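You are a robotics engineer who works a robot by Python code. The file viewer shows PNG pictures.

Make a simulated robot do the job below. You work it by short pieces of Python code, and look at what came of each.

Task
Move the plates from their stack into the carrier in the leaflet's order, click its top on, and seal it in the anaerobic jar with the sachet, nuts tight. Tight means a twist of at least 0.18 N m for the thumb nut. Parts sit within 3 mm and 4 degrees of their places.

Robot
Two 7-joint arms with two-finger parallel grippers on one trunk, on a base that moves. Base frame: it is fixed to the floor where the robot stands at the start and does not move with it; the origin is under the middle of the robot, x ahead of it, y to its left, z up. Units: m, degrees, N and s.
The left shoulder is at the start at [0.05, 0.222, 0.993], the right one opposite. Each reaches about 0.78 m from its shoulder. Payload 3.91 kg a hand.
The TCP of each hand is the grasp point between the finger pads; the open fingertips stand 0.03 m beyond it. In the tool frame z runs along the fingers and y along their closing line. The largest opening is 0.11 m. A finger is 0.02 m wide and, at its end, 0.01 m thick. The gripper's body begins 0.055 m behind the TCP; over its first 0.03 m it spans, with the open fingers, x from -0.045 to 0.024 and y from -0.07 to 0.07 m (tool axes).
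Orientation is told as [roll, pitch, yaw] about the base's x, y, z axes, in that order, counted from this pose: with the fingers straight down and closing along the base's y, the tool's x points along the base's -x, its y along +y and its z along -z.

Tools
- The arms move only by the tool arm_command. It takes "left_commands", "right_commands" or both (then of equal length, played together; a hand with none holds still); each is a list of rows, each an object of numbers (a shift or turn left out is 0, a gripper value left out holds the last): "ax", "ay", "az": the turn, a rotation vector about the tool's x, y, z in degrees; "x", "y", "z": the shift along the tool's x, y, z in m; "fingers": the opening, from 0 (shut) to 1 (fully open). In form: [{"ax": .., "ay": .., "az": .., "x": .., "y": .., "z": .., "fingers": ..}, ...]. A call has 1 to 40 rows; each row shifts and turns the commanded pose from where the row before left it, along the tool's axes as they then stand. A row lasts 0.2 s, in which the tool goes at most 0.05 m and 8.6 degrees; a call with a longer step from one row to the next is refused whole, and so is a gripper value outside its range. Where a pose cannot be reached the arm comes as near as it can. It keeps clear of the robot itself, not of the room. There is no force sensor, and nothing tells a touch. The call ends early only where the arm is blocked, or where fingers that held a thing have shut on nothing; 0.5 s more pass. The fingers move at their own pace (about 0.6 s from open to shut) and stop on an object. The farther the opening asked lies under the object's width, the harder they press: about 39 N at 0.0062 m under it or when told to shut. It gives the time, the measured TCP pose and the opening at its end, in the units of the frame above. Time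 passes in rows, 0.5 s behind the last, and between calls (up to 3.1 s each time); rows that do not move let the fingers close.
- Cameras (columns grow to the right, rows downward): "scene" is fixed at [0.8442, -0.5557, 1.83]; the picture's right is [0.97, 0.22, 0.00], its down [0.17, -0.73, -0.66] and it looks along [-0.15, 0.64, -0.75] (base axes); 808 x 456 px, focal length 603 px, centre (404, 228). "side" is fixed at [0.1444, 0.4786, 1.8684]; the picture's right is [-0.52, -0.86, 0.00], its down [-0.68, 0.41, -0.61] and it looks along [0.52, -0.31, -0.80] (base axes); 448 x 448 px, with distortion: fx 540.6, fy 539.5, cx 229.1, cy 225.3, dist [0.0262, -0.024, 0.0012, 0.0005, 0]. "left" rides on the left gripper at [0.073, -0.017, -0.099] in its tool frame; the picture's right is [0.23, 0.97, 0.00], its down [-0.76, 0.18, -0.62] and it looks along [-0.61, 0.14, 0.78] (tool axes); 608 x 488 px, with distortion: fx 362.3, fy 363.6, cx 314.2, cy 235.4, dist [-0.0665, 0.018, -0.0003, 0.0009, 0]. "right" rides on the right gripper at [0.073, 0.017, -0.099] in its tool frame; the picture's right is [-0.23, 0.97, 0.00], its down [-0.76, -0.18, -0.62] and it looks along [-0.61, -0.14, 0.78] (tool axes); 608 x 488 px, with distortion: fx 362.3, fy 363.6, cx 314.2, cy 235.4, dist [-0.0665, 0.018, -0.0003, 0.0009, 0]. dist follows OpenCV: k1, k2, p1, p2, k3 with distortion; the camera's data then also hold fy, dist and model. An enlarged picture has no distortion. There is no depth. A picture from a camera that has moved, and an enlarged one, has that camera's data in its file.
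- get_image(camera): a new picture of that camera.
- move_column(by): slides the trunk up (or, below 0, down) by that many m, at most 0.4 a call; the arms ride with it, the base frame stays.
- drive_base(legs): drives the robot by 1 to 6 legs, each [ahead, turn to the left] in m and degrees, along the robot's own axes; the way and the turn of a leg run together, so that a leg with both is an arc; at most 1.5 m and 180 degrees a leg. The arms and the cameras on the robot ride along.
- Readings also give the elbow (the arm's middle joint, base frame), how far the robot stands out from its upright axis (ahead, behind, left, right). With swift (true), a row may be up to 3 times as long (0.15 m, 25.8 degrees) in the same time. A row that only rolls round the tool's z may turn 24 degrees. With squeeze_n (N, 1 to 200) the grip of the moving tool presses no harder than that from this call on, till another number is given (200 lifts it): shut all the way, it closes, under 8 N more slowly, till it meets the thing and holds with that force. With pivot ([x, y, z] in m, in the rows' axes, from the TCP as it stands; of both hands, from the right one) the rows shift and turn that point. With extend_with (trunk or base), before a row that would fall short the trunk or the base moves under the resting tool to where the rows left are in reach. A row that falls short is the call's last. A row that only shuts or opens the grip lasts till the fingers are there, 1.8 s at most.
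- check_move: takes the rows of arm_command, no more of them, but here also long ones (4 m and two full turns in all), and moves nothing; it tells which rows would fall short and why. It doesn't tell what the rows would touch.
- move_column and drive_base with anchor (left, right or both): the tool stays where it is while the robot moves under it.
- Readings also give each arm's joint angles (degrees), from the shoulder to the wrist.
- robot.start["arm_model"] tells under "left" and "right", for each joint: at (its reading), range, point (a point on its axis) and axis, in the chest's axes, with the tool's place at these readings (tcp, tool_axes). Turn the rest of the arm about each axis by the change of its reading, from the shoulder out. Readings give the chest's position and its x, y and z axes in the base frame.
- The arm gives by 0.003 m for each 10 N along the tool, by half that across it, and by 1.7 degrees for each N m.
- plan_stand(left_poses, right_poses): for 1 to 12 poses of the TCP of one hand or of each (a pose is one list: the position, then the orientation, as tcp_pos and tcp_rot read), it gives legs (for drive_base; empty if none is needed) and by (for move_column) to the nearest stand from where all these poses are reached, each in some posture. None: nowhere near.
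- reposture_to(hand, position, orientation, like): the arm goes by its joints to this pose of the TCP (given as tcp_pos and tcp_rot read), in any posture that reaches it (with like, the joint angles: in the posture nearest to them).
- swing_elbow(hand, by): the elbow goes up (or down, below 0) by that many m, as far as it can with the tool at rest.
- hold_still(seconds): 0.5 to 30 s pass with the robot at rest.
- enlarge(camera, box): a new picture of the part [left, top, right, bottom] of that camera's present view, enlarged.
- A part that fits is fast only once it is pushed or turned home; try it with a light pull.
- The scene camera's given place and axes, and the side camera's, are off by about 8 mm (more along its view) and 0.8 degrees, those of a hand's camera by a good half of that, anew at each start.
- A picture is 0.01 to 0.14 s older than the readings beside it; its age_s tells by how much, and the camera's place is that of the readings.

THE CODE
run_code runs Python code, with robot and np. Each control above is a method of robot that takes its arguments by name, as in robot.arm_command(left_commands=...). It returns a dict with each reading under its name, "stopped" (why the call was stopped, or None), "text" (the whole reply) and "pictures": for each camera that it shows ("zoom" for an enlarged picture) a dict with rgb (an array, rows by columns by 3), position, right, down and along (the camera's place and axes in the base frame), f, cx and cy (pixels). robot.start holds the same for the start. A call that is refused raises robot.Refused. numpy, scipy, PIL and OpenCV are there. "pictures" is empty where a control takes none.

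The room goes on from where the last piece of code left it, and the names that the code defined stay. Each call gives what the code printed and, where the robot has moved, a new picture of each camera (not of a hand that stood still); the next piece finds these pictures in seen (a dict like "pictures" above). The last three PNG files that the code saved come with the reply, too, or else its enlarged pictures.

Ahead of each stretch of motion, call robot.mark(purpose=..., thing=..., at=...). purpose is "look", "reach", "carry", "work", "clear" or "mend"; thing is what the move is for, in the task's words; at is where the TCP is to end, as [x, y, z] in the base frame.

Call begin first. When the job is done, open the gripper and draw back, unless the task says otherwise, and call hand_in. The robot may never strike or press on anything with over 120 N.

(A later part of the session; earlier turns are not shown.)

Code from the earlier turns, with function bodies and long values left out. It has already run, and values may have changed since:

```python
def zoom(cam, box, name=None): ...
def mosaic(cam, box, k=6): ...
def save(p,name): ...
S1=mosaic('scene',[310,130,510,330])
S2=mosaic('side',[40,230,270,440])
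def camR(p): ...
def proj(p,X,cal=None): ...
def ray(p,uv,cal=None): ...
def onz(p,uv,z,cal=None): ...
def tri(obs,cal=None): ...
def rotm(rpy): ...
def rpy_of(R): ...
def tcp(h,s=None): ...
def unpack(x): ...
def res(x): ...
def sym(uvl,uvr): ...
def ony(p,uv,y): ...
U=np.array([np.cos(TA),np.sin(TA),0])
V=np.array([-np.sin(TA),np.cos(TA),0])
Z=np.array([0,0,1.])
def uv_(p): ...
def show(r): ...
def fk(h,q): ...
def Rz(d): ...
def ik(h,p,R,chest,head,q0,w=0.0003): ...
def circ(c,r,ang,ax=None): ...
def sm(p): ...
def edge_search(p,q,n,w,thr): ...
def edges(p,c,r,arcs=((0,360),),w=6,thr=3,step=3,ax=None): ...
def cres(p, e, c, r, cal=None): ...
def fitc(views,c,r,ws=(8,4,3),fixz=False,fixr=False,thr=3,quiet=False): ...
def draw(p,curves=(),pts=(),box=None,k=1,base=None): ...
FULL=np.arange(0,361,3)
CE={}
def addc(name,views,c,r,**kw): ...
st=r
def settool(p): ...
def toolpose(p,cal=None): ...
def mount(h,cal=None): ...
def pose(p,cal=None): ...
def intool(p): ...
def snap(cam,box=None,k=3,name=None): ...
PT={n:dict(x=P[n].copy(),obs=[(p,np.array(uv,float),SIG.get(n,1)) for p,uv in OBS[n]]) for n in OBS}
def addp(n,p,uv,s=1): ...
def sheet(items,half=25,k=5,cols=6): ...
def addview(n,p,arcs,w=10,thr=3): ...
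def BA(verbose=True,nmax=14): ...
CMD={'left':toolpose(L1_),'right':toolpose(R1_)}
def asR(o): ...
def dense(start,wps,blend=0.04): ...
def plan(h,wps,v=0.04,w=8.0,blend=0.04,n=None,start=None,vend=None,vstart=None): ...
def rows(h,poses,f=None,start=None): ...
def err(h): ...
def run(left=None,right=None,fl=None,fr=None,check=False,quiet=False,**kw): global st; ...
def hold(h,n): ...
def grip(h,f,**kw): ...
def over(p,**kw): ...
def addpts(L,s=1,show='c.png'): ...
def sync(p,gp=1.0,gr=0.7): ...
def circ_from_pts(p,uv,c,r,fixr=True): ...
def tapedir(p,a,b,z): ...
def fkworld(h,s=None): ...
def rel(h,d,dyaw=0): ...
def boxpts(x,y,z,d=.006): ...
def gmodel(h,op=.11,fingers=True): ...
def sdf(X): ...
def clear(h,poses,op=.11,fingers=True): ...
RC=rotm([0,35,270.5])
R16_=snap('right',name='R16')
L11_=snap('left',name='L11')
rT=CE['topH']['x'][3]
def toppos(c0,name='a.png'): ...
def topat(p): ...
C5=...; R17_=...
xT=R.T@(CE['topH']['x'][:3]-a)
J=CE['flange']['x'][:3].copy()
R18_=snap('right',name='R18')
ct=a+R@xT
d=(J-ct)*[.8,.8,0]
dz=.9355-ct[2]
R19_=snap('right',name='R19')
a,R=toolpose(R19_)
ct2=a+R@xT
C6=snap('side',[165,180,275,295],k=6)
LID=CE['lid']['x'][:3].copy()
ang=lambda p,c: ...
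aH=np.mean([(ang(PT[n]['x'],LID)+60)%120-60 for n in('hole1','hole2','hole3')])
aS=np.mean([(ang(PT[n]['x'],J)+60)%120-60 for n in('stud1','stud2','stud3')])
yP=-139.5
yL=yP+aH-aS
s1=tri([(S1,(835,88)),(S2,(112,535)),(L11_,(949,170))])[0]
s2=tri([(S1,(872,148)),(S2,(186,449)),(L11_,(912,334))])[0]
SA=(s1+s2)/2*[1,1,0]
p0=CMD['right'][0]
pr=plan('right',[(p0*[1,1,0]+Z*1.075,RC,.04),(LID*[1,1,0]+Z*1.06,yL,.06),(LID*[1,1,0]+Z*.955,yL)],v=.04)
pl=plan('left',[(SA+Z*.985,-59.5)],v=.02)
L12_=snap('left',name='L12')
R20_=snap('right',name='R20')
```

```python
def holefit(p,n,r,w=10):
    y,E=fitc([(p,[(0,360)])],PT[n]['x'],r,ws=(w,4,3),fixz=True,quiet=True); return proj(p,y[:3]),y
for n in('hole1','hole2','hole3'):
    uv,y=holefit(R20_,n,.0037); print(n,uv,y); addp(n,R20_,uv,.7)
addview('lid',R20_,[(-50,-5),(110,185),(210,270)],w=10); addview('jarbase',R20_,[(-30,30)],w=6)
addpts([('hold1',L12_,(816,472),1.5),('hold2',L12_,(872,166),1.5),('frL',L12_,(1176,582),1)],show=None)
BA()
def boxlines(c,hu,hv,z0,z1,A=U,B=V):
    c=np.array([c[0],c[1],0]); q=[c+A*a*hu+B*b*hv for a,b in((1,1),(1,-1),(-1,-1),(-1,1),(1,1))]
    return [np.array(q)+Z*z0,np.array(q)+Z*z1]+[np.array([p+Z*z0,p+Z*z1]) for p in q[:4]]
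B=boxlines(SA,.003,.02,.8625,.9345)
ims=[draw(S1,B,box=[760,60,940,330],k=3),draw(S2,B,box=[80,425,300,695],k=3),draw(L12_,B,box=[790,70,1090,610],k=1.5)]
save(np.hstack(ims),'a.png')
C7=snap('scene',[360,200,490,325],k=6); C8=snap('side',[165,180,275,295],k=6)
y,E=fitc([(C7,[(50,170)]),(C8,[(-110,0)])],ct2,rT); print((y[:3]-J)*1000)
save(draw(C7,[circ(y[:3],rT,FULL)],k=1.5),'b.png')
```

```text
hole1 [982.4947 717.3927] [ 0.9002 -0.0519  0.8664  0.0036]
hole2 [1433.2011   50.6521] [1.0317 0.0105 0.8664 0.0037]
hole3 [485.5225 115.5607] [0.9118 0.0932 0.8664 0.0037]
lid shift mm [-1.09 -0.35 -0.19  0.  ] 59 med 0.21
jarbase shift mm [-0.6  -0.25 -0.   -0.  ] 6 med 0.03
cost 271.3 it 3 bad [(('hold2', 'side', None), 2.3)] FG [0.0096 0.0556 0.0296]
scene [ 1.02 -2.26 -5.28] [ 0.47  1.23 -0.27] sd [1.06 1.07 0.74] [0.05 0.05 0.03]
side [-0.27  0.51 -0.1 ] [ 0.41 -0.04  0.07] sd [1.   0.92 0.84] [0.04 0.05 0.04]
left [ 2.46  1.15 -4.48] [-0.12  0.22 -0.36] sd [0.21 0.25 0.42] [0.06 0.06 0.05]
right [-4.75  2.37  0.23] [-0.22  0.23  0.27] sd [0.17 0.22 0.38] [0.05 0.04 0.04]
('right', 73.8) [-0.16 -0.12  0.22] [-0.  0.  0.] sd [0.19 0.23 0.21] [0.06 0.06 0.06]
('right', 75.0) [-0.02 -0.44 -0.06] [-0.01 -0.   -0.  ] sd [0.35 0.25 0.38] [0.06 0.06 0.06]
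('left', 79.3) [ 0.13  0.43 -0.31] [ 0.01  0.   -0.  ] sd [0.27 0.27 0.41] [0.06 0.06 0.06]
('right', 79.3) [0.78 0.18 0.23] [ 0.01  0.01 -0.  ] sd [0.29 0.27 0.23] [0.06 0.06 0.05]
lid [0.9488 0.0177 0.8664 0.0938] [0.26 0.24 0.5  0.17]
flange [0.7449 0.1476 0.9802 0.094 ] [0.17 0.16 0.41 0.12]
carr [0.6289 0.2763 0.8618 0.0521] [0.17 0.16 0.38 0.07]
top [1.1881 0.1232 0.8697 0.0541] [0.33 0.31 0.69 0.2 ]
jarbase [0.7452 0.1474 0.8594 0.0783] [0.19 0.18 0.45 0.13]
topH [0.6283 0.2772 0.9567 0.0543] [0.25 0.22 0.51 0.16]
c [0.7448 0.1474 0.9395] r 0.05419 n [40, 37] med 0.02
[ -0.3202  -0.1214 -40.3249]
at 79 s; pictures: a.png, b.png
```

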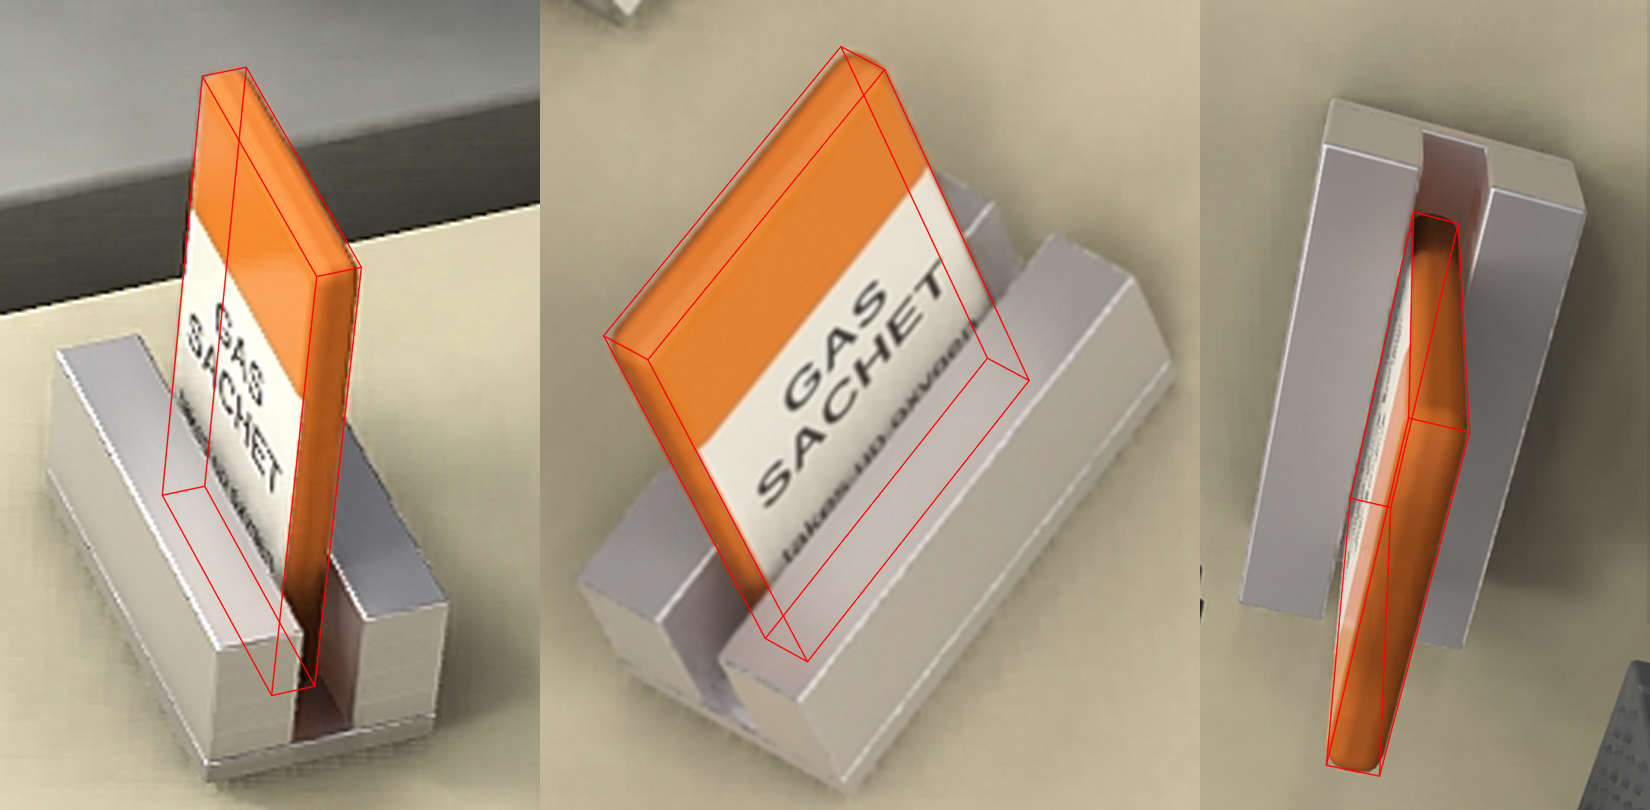

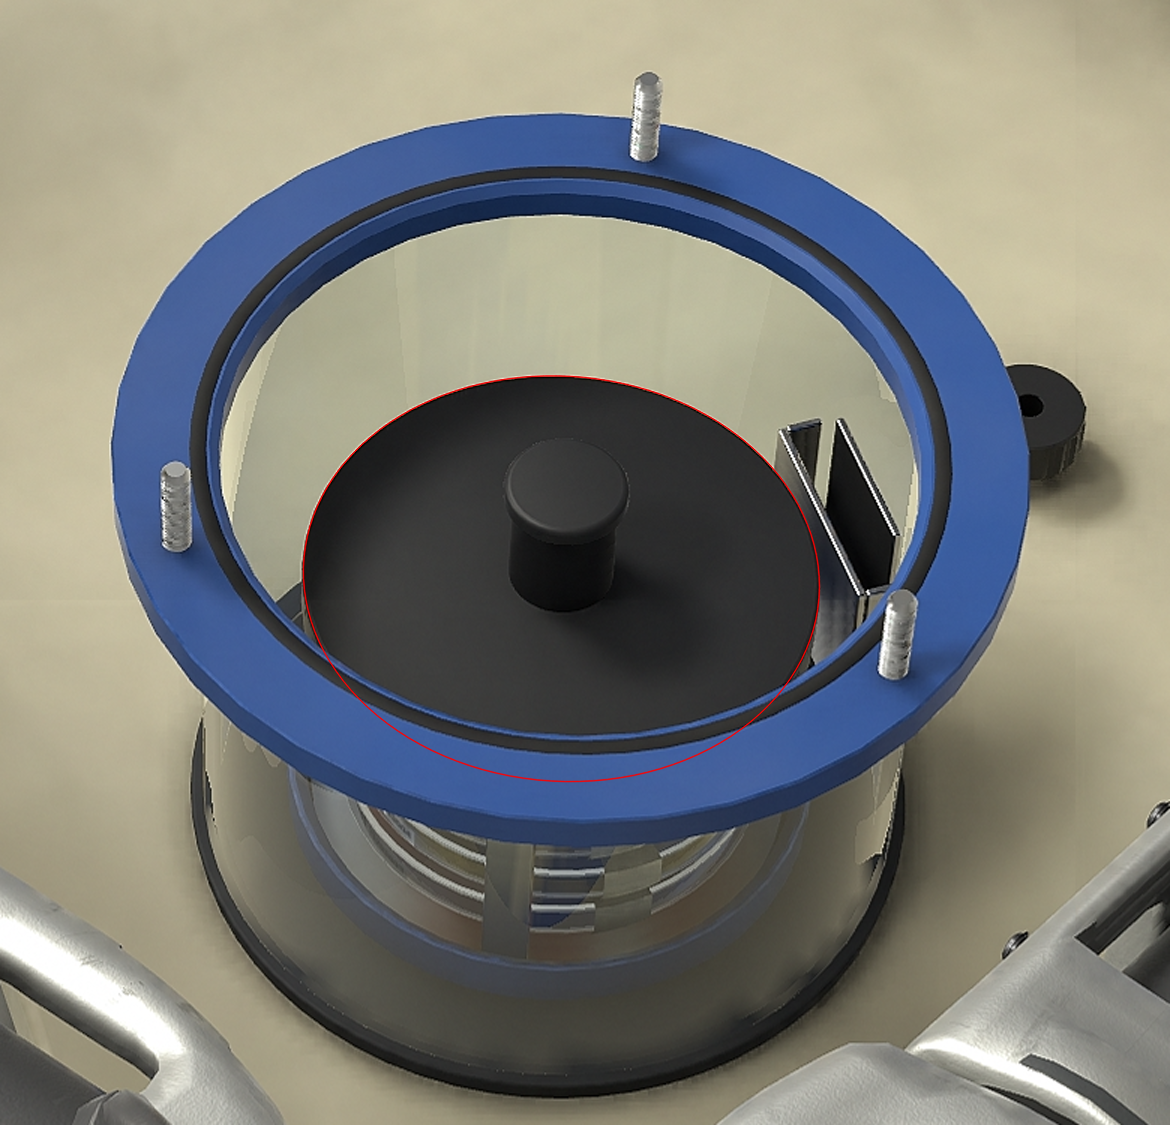

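```python
J=CE['flange']['x'][:3].copy(); JC=J*[1,1,0]; LID=CE['lid']['x'][:3].copy()
sync(L12_,gp=.8); sync(R20_,gp=.9)
CLIP=JC+U*.0634
pl=plan('left',[(SA+Z*.9525,-59.5)],v=.015); pr=plan('right',[(LID*[1,1,0]+Z*.935,yL),(LID*[1,1,0]+Z*.9015,yL)],v=.018)
r=run(left=pl+[(SA+Z*1.12,asR(-59.5)),(CLIP+Z*1.12,asR(-59.5)),(CLIP+Z*1.01,asR(-59.5))],right=pr,check=True)
run(left=pl,right=pr)
L13_=snap('left',name='L13'); R21_=snap('right',name='R21')
save(draw(L13_,B,[proj(L13_,PT[n]['x']) for n in('hold1','hold2','frL')],box=[600,100,1400,900]),'a.png'); save(over(R21_),'b.png')
```

```text
sync left [-0.11  1.09 -0.43] [ 0.02 -0.12 -0.02]
sync right [-1.65 -0.76  1.45] [-0.1  -0.23 -0.21]
7 rows: every row is in reach
left t 80.6 pos [0.7465, 0.4906, 0.9537] [0.1, -0.1, -59.5] open 0.0382 err [-0.   0.1  1.2] [-0.04 -0.14  0.  ] q [103.8, 30.1, -113.2, 82.5, 104.3, -75.8, -42.1] elbow [0.4736, 0.5536, 1.208] chest 1.1521
right t 80.6 pos [0.9477, 0.0183, 0.9008] [-0.2, 0.2, -114.8] open 0.0659 err [-1.1  0.6 -0.7] [ 0.27  0.1  -0.28] q [106.7, 62.0, -123.6, 96.9, -84.0, 70.3, -3.0] elbow [0.8025, -0.216, 1.1845] chest 1.1521
at 81 s; pictures: scene, right, left, side, a.png, b.png
```

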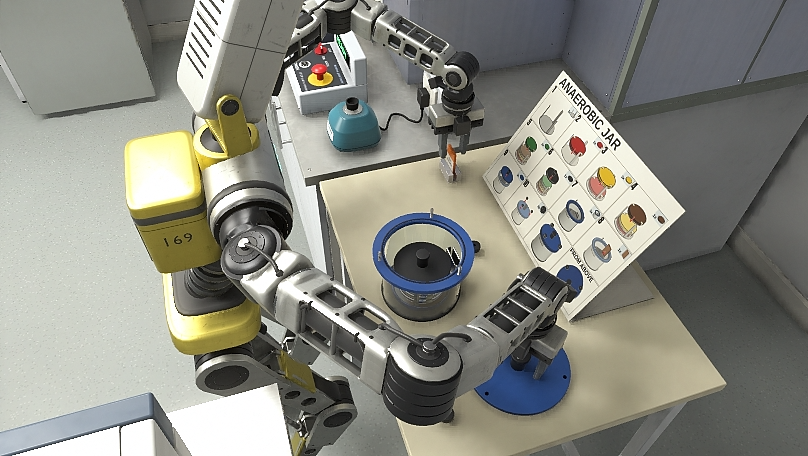

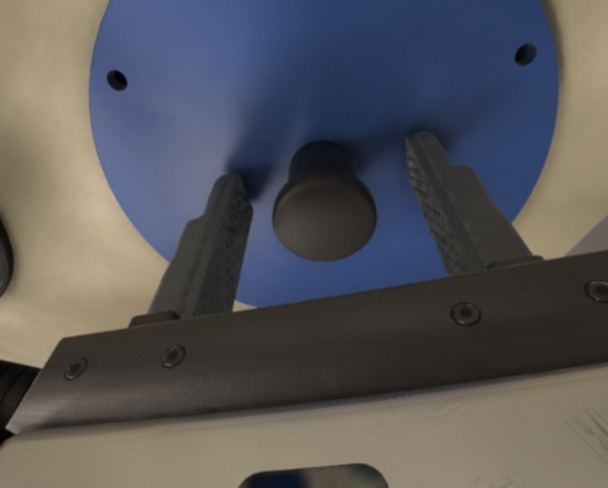

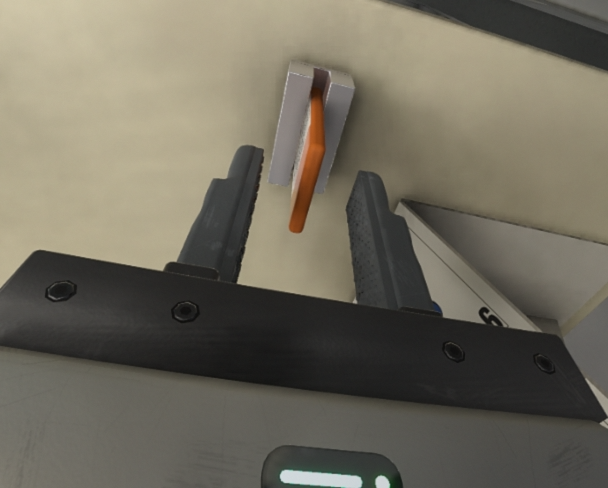

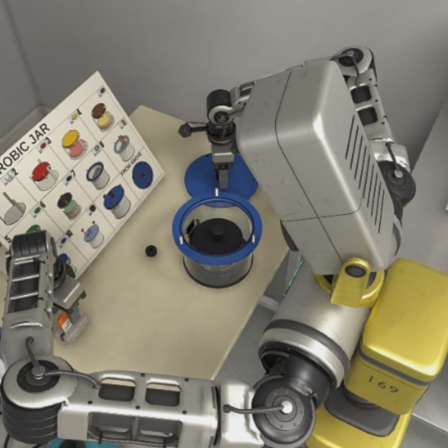

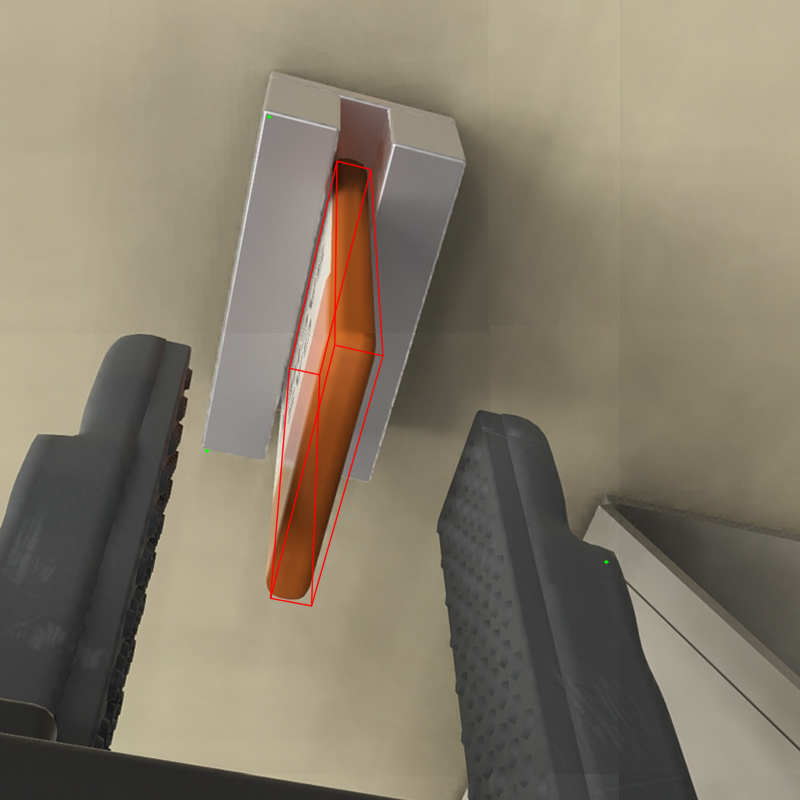

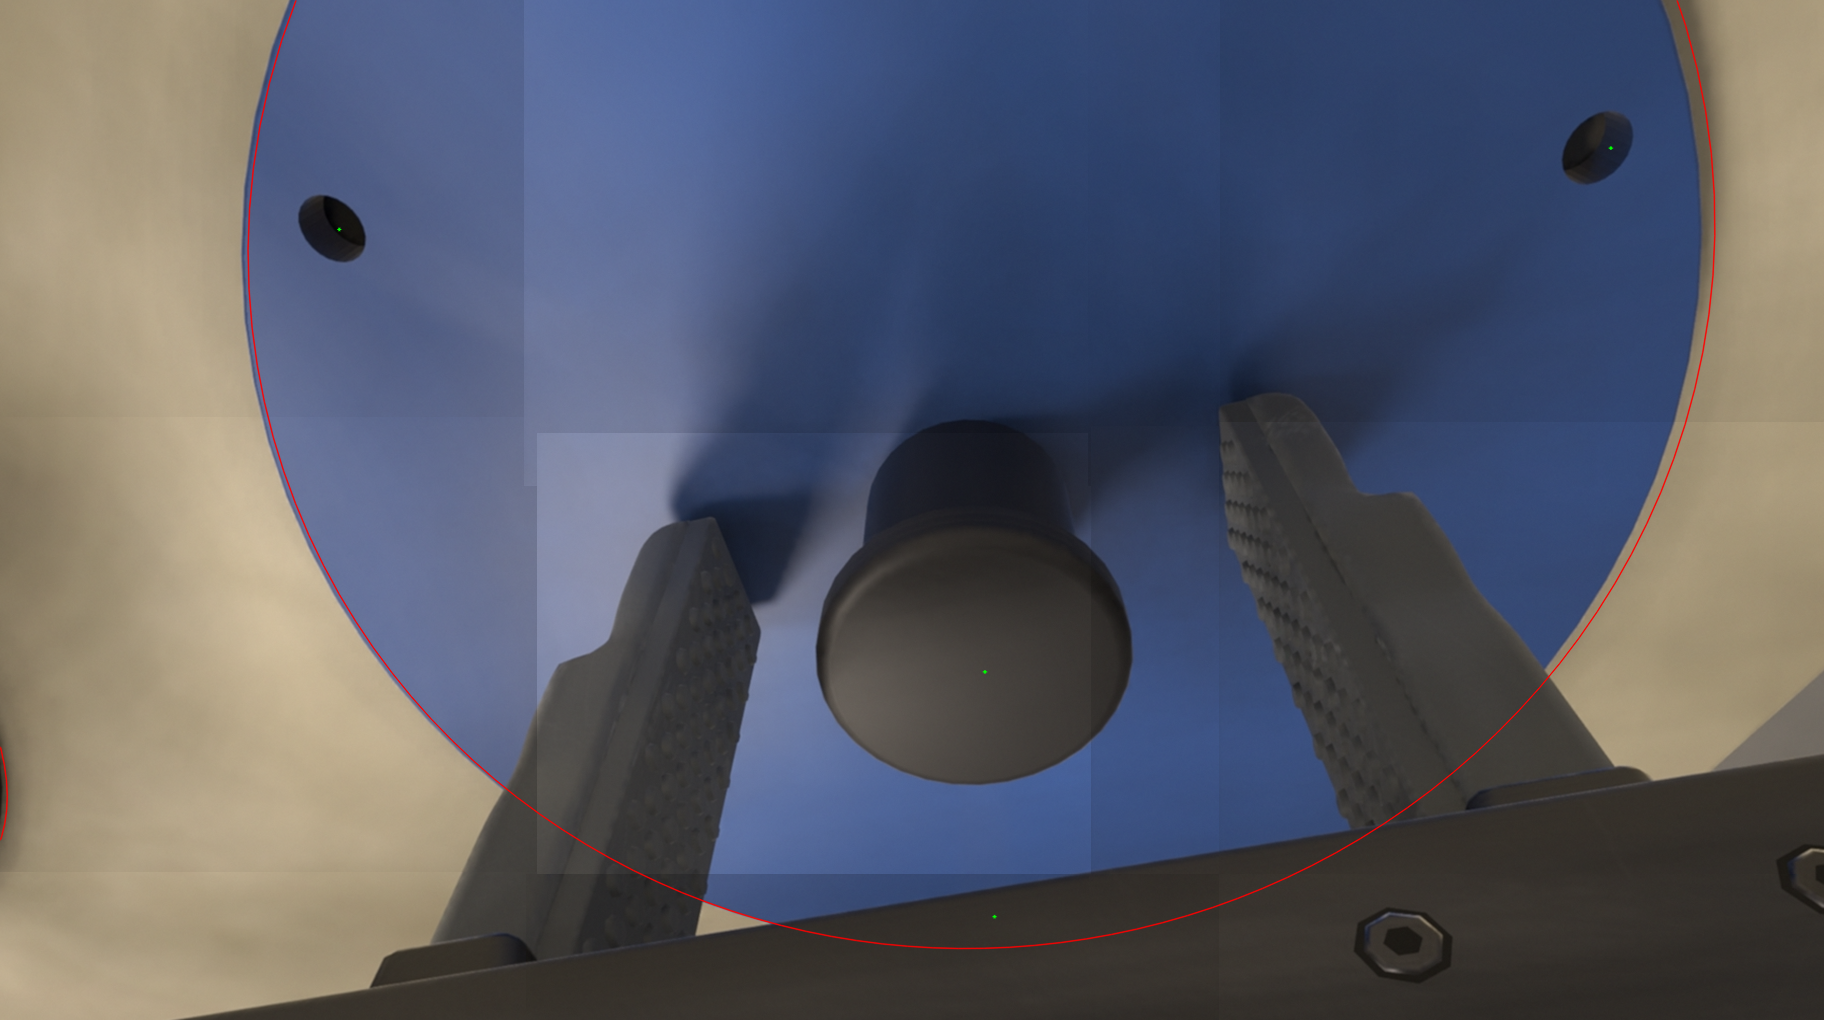

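```python
for n,uv0 in(('hole2',(1597,148)),('hole3',(332,228))):
    y,E=fitc([(R21_,[(0,360)])],onz(R21_,uv0,PT[n]['x'][2]),.0037,ws=(5,3),fixz=True); addp(n,R21_,proj(R21_,y[:3]),.7)
addview('lid',R21_,[(-50,5),(105,175)],w=16)
addpts([('hold1',L13_,(803,550),1.5),('hold2',L13_,(864,211),1.5)],show=None)
BA(False)
a,R=toolpose(R21_); print('lid in tool',R.T@(CE['lid']['x'][:3]-a))
a,R=toolpose(L13_); sT=R.T@(SA+Z*.9345-a); print('sachet top in tool',sT)
grip('left',0.0,squeeze_n=15)
if .003<st['left_opening']<.008:
    robot.mark(purpose='carry',thing='sachet',at=[float(CLIP[0]),float(CLIP[1]),1.015])
    pl=plan('left',[(SA+Z*1.03,-59.5,.04),((SA+CLIP)/2+Z*1.12,-59.5,.1),(CLIP+Z*1.125,-59.5,.03),(CLIP+Z*1.06,-59.5)],v=.035,vstart=.003)
    clear('left',pl,.01); print({k:round(min(sdf(p+boxpts((-.02,.02),(-.003,.003),(.019,.092))@R.T)[k] for p,R in pl)*1000) for k in ('flange','stud','leaflet')})
    run(left=pl)
    L14_=snap('left',name='L14'); save(over(L14_),'a.png')
    C7=snap('scene',[400,170,500,290],k=6); C8=snap('side',[150,165,235,275],k=6)
    save(draw(C7,k=1.5),'b.png'); save(draw(C8,k=1.5),'c.png')
```

```text
c [1.0313 0.0116 0.8669] r 0.0037 n [120] med 0.02
c [0.9121 0.094  0.8669] r 0.00368 n [120] med 0.05
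lid shift mm [-1.41  0.06 -0.   -0.  ] 29 med 1.5
cost 281.9 it 2 bad [(('hold2', 'side', None), 2.6)] FG [0.0096 0.0556 0.0296]
lid in tool [-0.0006 -0.0009  0.0345]
sachet top in tool [-0.0004 -0.0001  0.0184]
left t 83.0 pos [0.7464, 0.4906, 0.9537] [0.1, -0.1, -59.5] open 0.0055 err [-0.1  0.1  1.2] [-0.04 -0.14  0.  ] q [103.8, 30.1, -113.2, 82.5, 104.3, -75.8, -42.1] elbow [0.4736, 0.5536, 1.208] chest 1.1521
{'leaflet': 78, 'flange': 50, 'stud': 66, 'table': 73}
{'flange': 2, 'stud': 45, 'leaflet': 58}
left t 86.8 pos [0.7991, 0.1792, 1.061] [0.1, -0.1, -59.5] open 0.0055 err [-0.5 -0.5  1. ] [-0.04 -0.14  0.  ] q [115.1, -12.3, -101.9, 67.8, 119.3, -84.3, -14.3] elbow [0.5842, 0.3678, 1.2688] chest 1.1523
at 87 s; pictures: scene, left, side, a.png, b.png, c.png
```

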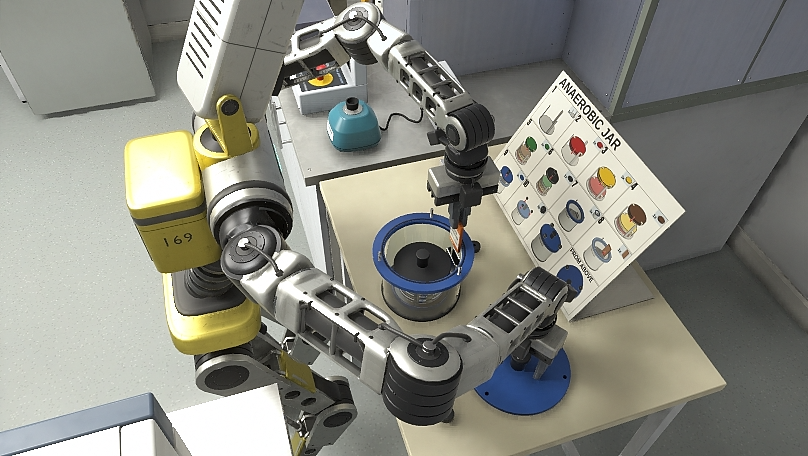

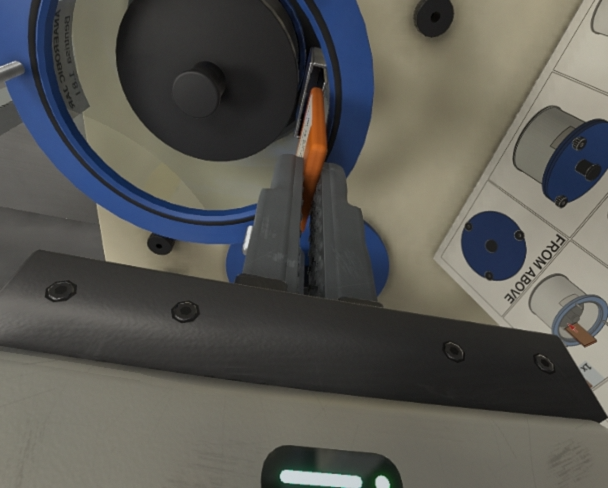

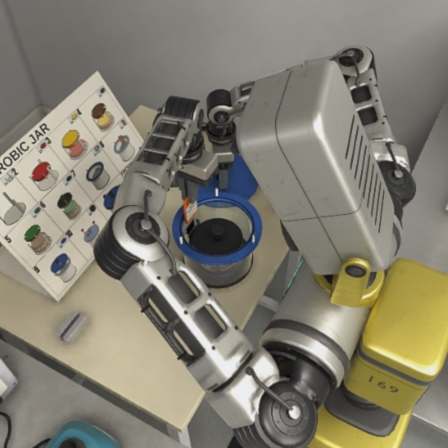

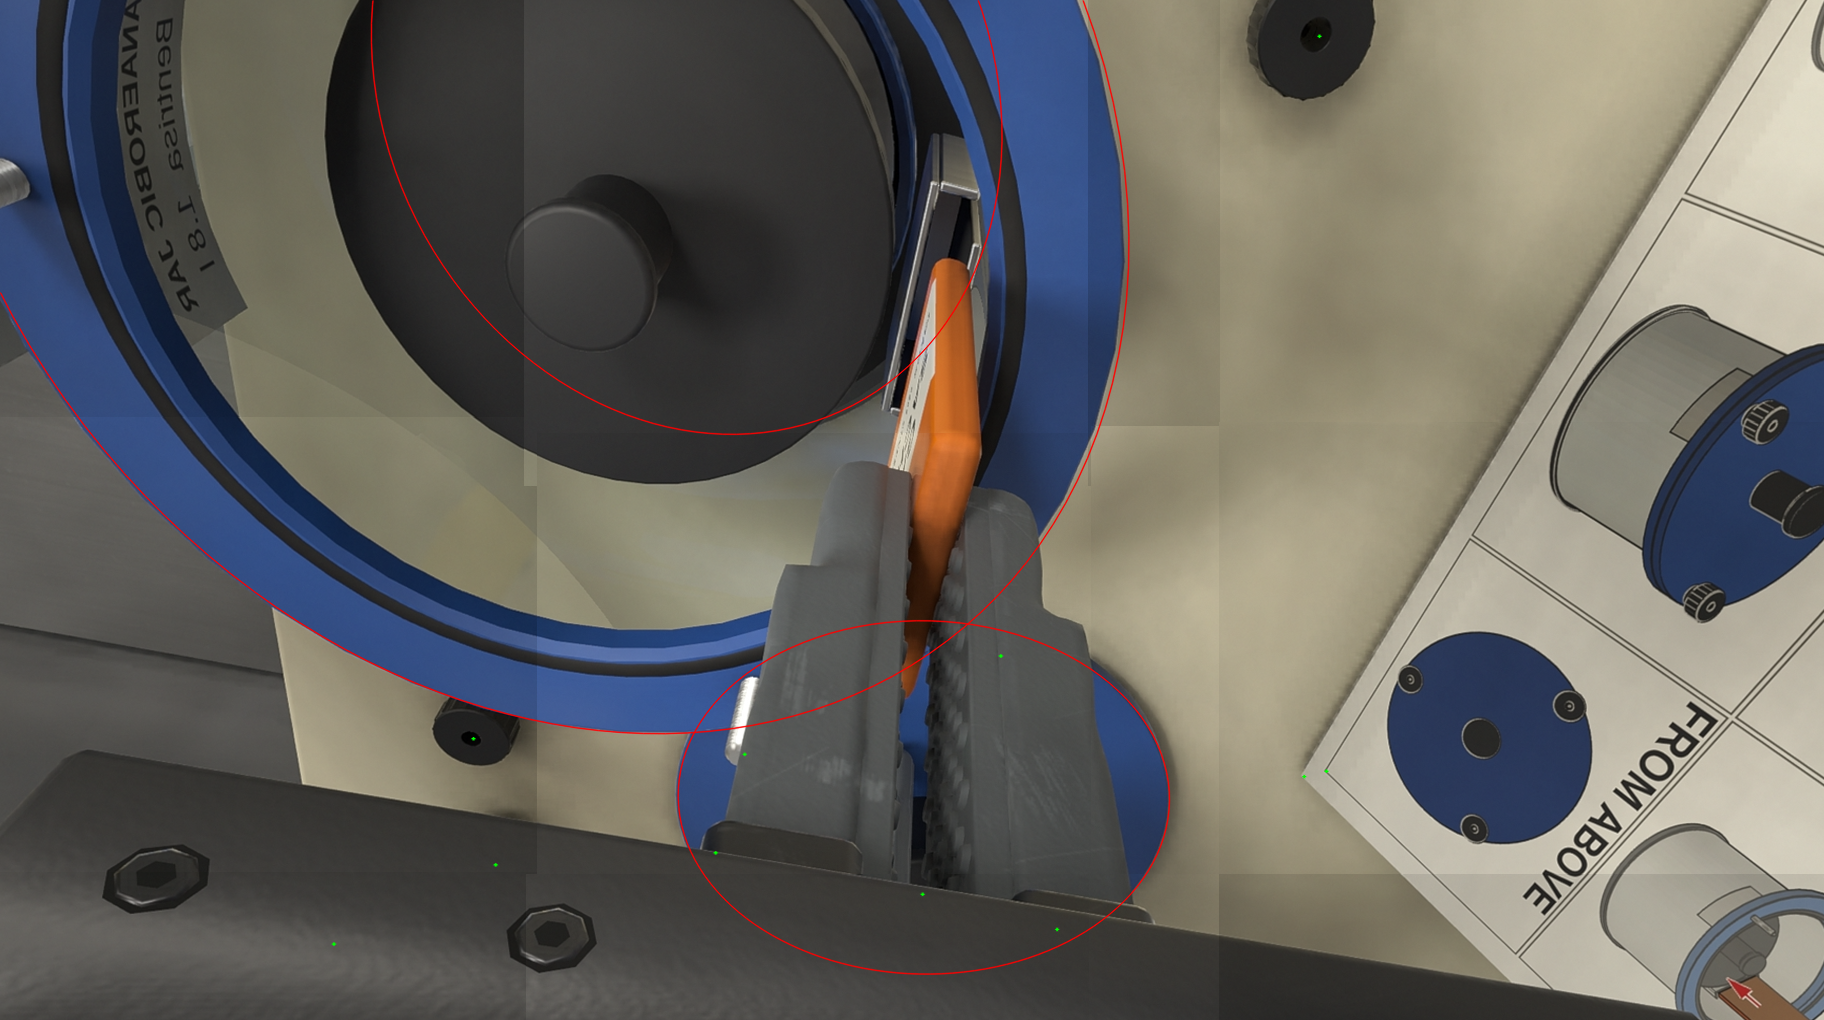

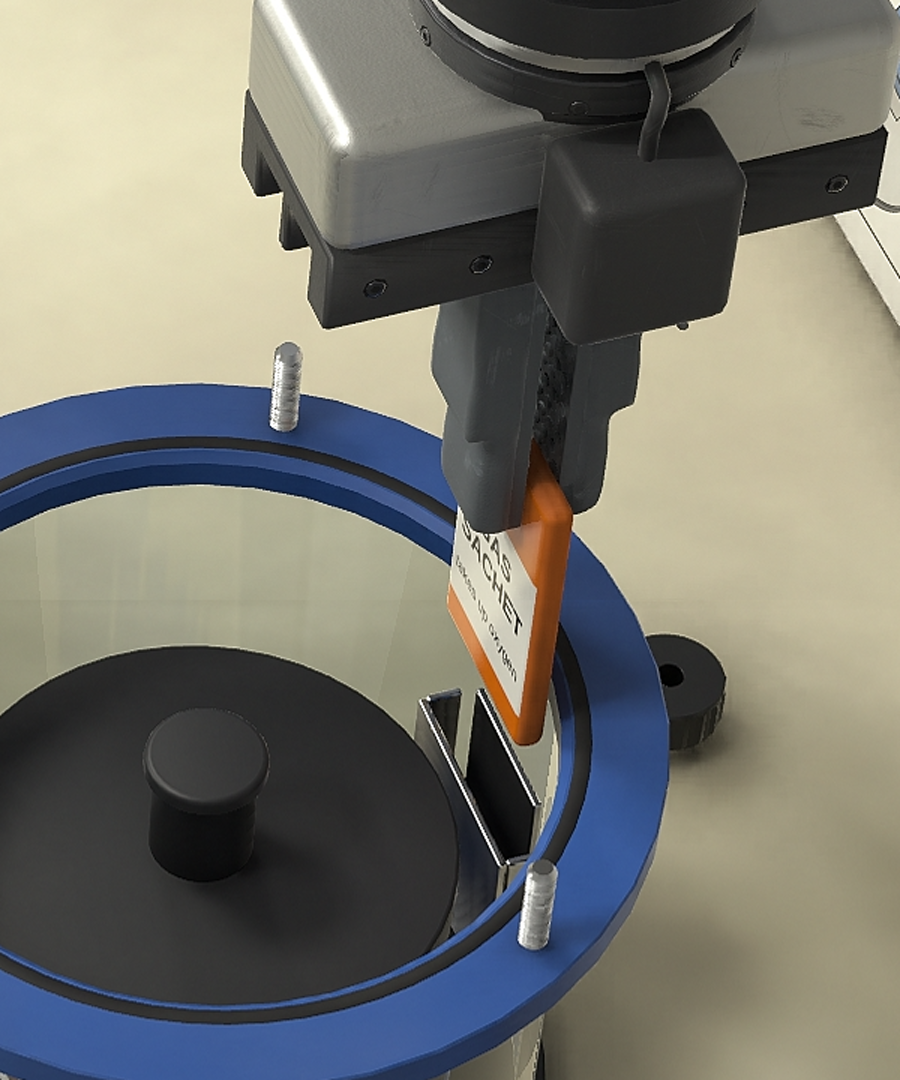

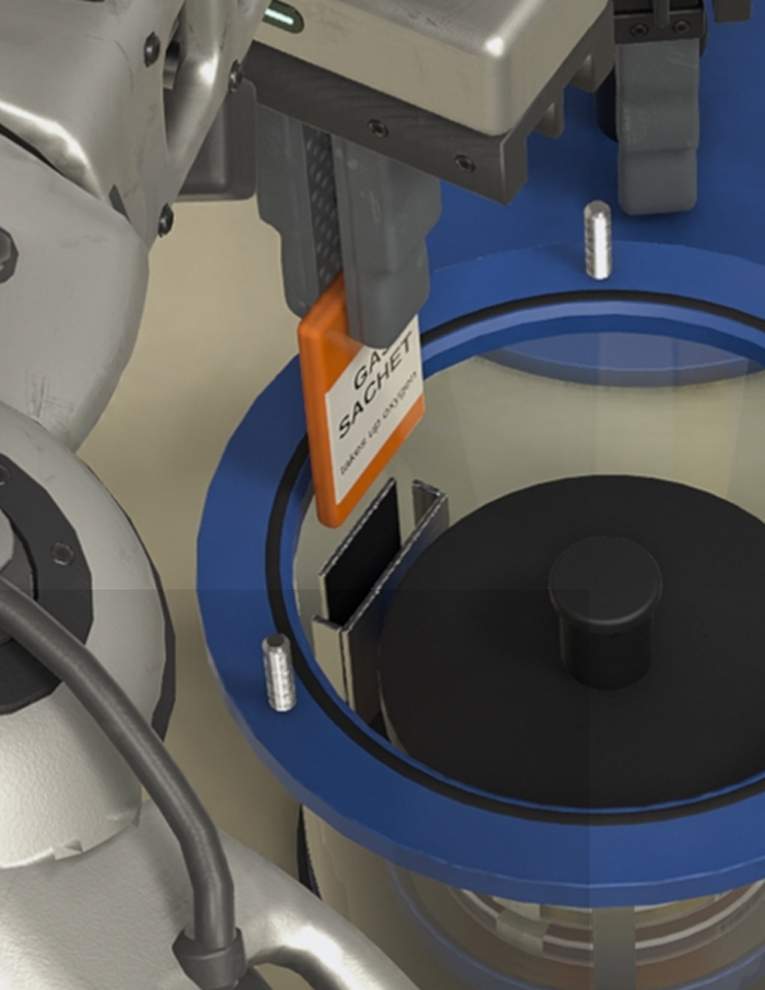

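```python
addpts([('nutC',L14_,(1316,34.5)),('nutA',L14_,(471,738)),('frR',L14_,(1325,770))],show=None); addview('flange',L14_,[(-125,-80),(25,65)],w=8)
BA(False); J=CE['flange']['x'][:3].copy(); JC=J*[1,1,0]
def sachlines(p,dx=(0,0,0)):
    a,R=toolpose(p); c=sT+np.array(dx)
    return [a+l@R.T for l in boxlines([c[0],dx[1]],.003,.02,c[2],c[2]+.072,np.array([0,1,0]),np.array([1,0,0]))]
a,R=toolpose(L14_); b=a+R@[sT[0],0,sT[2]+.072]; print('bottom',uv_(b-J)*1000,b[2],rpy_of(R))
B=sachlines(L14_); SL=boxlines(JC+U*.0636,.0041,.0225,.938,.938)[:1]
ims=[draw(C7,B+SL,box=[250,280,430,620],k=3),draw(C8,B+SL,box=[160,160,340,500],k=3),draw(L14_,B+SL,box=[860,120,1020,460],k=3)]
save(np.hstack(ims),'a.png')
for nm,uv,z in(('in inner face L',(938,184),.9383),('in inner face R',(888,409),.9383),('out face',(972,246),.946),('side L',(959,193),.9383),('side R',(895,407),.9383)): print(nm,uv_(onz(L14_,uv,z)-J)*1000)
```

```text
flange shift mm [-0.95 -0.31 -0.   -0.  ] 29 med 0.48
cost 286.4 it 2 bad [(('hold2', 'side', None), 2.6)] FG [0.0096 0.0556 0.0295]
bottom [62.7934 -0.5223] 0.9712547355244815 [  0.0737  -0.0432 -59.5245]
in inner face L [59.2915 23.6562]
in inner face R [ 59.216  -23.3448]
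out face [67.8306 16.1861]
side L [63.6241 23.0383]
side R [ 60.6127 -22.5344]
at 87 s; pictures: a.png
```

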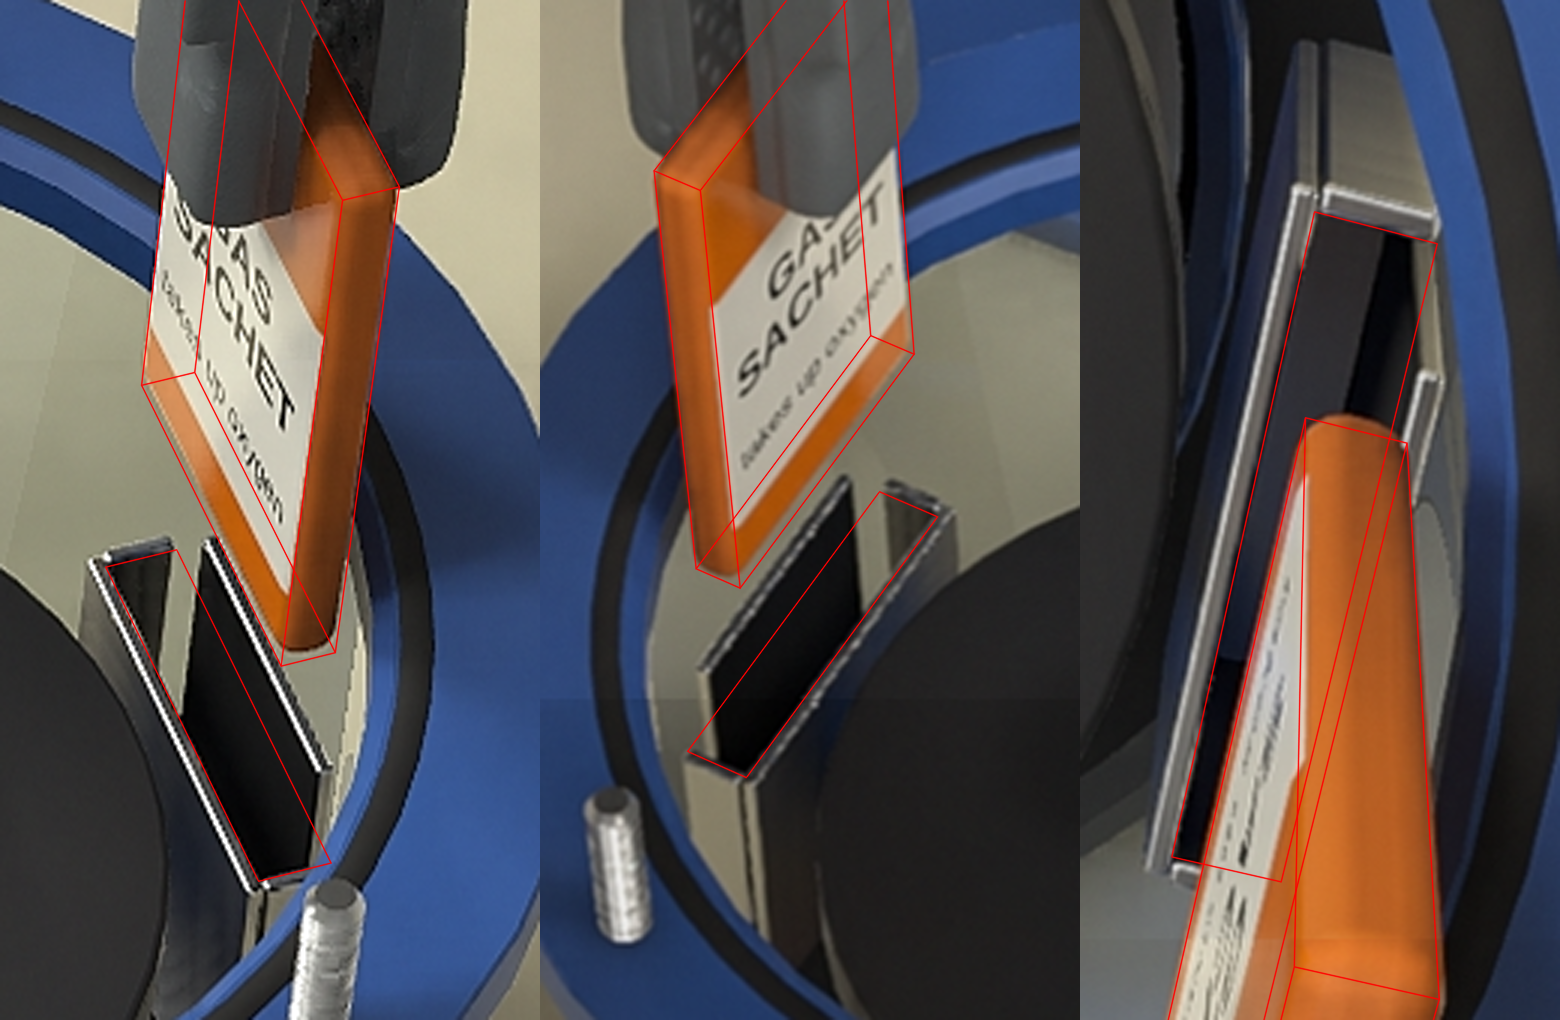

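```python
def sachcheck(arcs=[(-125,-85),(25,55)]):
    p=snap('left'); addview('flange',p,arcs,w=14); BA(False)
    a,R=toolpose(p); b=a+R@[sT[0],0,sT[2]+.072]; print('bottom',uv_(b-J)*1000,b[2],'tcp',a)
    C7=snap('scene',[400,170,500,290],k=6); C8=snap('side',[150,165,235,275],k=6)
    B=sachlines(p)
    save(np.hstack([draw(C7,B+SL,box=[250,330,430,670],k=3),draw(C8,B+SL,box=[160,210,340,550],k=3),draw(p,B+SL,box=[860,160,1020,500],k=3)]),'a.png')
    return b
run(left=plan('left',[rel('left',U*.0005+V*.0005-Z*.03)],v=.01,vend=.002))
b=sachcheck()
```

```text
left t 88.0 pos [0.7993, 0.1792, 1.031] [0.0, 0.0, -59.7] open 0.0055 err [-0.5 -1.2  1. ] [ 0.   0.  -0.2] q [112.7, -12.6, -104.7, 69.5, 118.0, -80.4, -13.5] elbow [0.5857, 0.3715, 1.2608] chest 1.1528
flange shift mm [-0.27 -0.64  0.    0.  ] 20 med 0.64
cost 291.0 it 2 bad [(('hold2', 'side', None), 2.6)] FG [0.0096 0.0556 0.0295]
bottom [63.0826 -0.8834] 0.9408732926729139 tcp [0.7994 0.1791 1.0313]
at 88 s; pictures: scene, left, side, a.png
```

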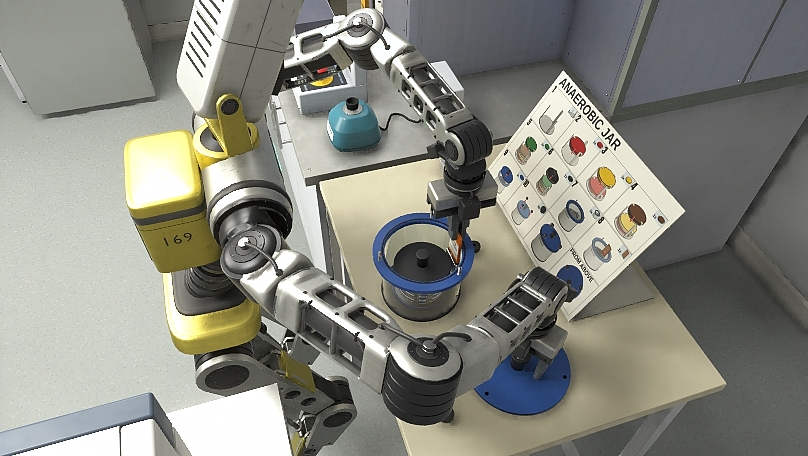

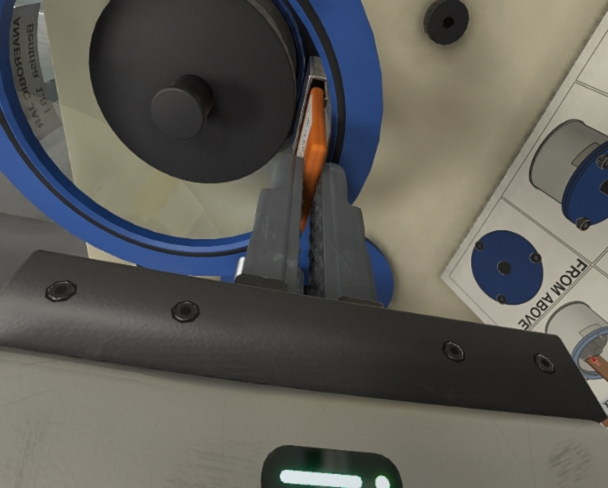

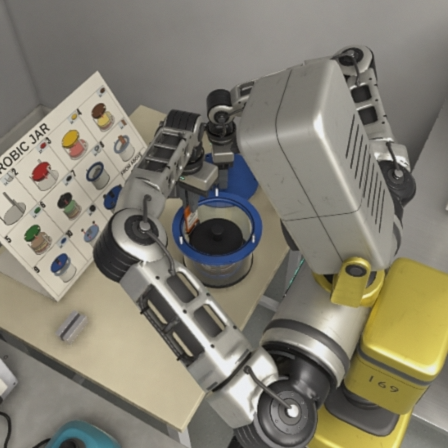

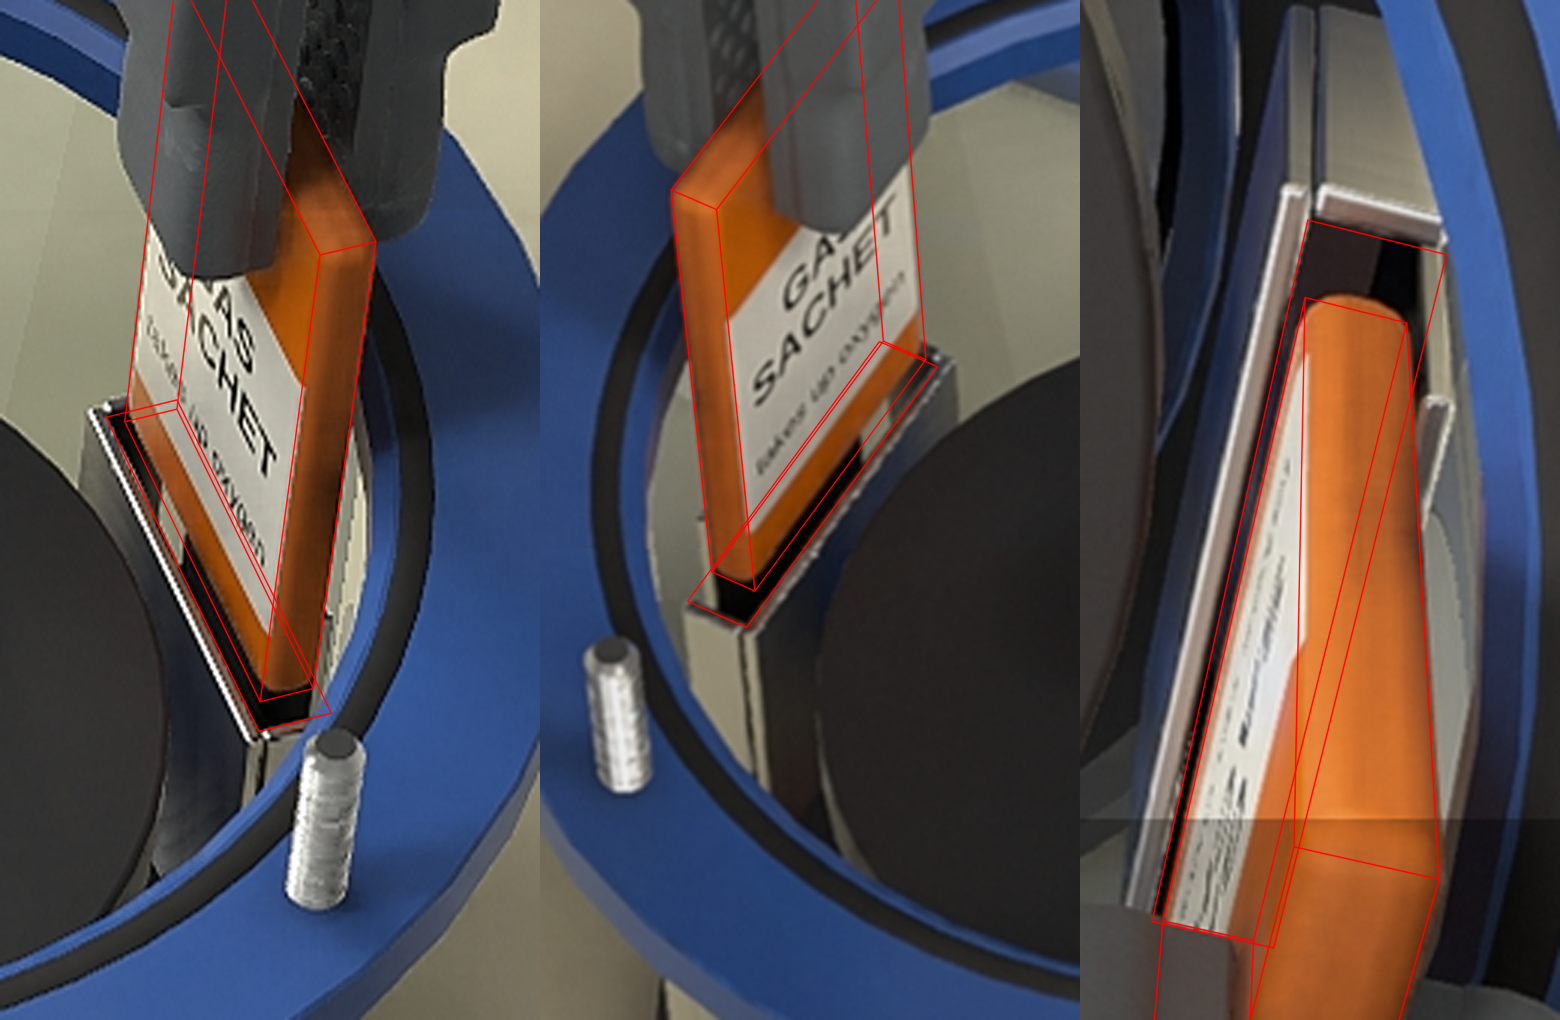

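```python
run(left=plan('left',[rel('left',U*.0003+V*.0007-Z*.003),rel('left',U*.0003+V*.0008-Z*.017)],v=.005,vend=.002))
b=sachcheck([(-120,-85),(25,50)])
if b[2]<.927:
    robot.mark(purpose='clear',thing='sachet',at=[float(CLIP[0]),float(CLIP[1]),1.015])
    grip('left',.2)
    L15_=snap('left',name='L15')
    C7=snap('scene',[400,190,500,310],k=6); C8=snap('side',[150,185,235,295],k=6)
    B=boxlines(JC+U*.0635,.003,.02,.896,.968)
    save(np.hstack([draw(C7,B,box=[230,230,410,570],k=3),draw(C8,B,box=[160,130,340,470],k=3),draw(L15_,B,box=[860,160,1020,500],k=3)]),'b.png')
```

```text
left t 89.1 pos [0.7989, 0.1814, 1.0152] [-0.1, 0.0, -59.6] open 0.0055 err [-0.7  0.2  2.2] [-0.05  0.09 -0.1 ] q [110.9, -12.5, -105.7, 70.5, 116.5, -78.8, -12.9] elbow [0.5913, 0.3742, 1.2489] chest 1.1527
flange shift mm [-0.54 -0.61  0.    0.  ] 12 med 1.2
cost 300.6 it 2 bad [(('hold2', 'side', None), 2.6)] FG [0.0096 0.0556 0.0295]
bottom [63.8128  0.9577] 0.9235869333278657 tcp [0.7992 0.1812 1.014 ]
left t 89.7 pos [0.7989, 0.1814, 1.0152] [0.0, 0.0, -59.6] open 0.0216 err [-0.7  0.2  2.2] [ 0.   0.  -0.1] q [110.9, -12.5, -105.7, 70.5, 116.5, -78.8, -12.9] elbow [0.5913, 0.3742, 1.2489] chest 1.1527
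at 90 s; pictures: scene, left, side, a.png, b.png
```

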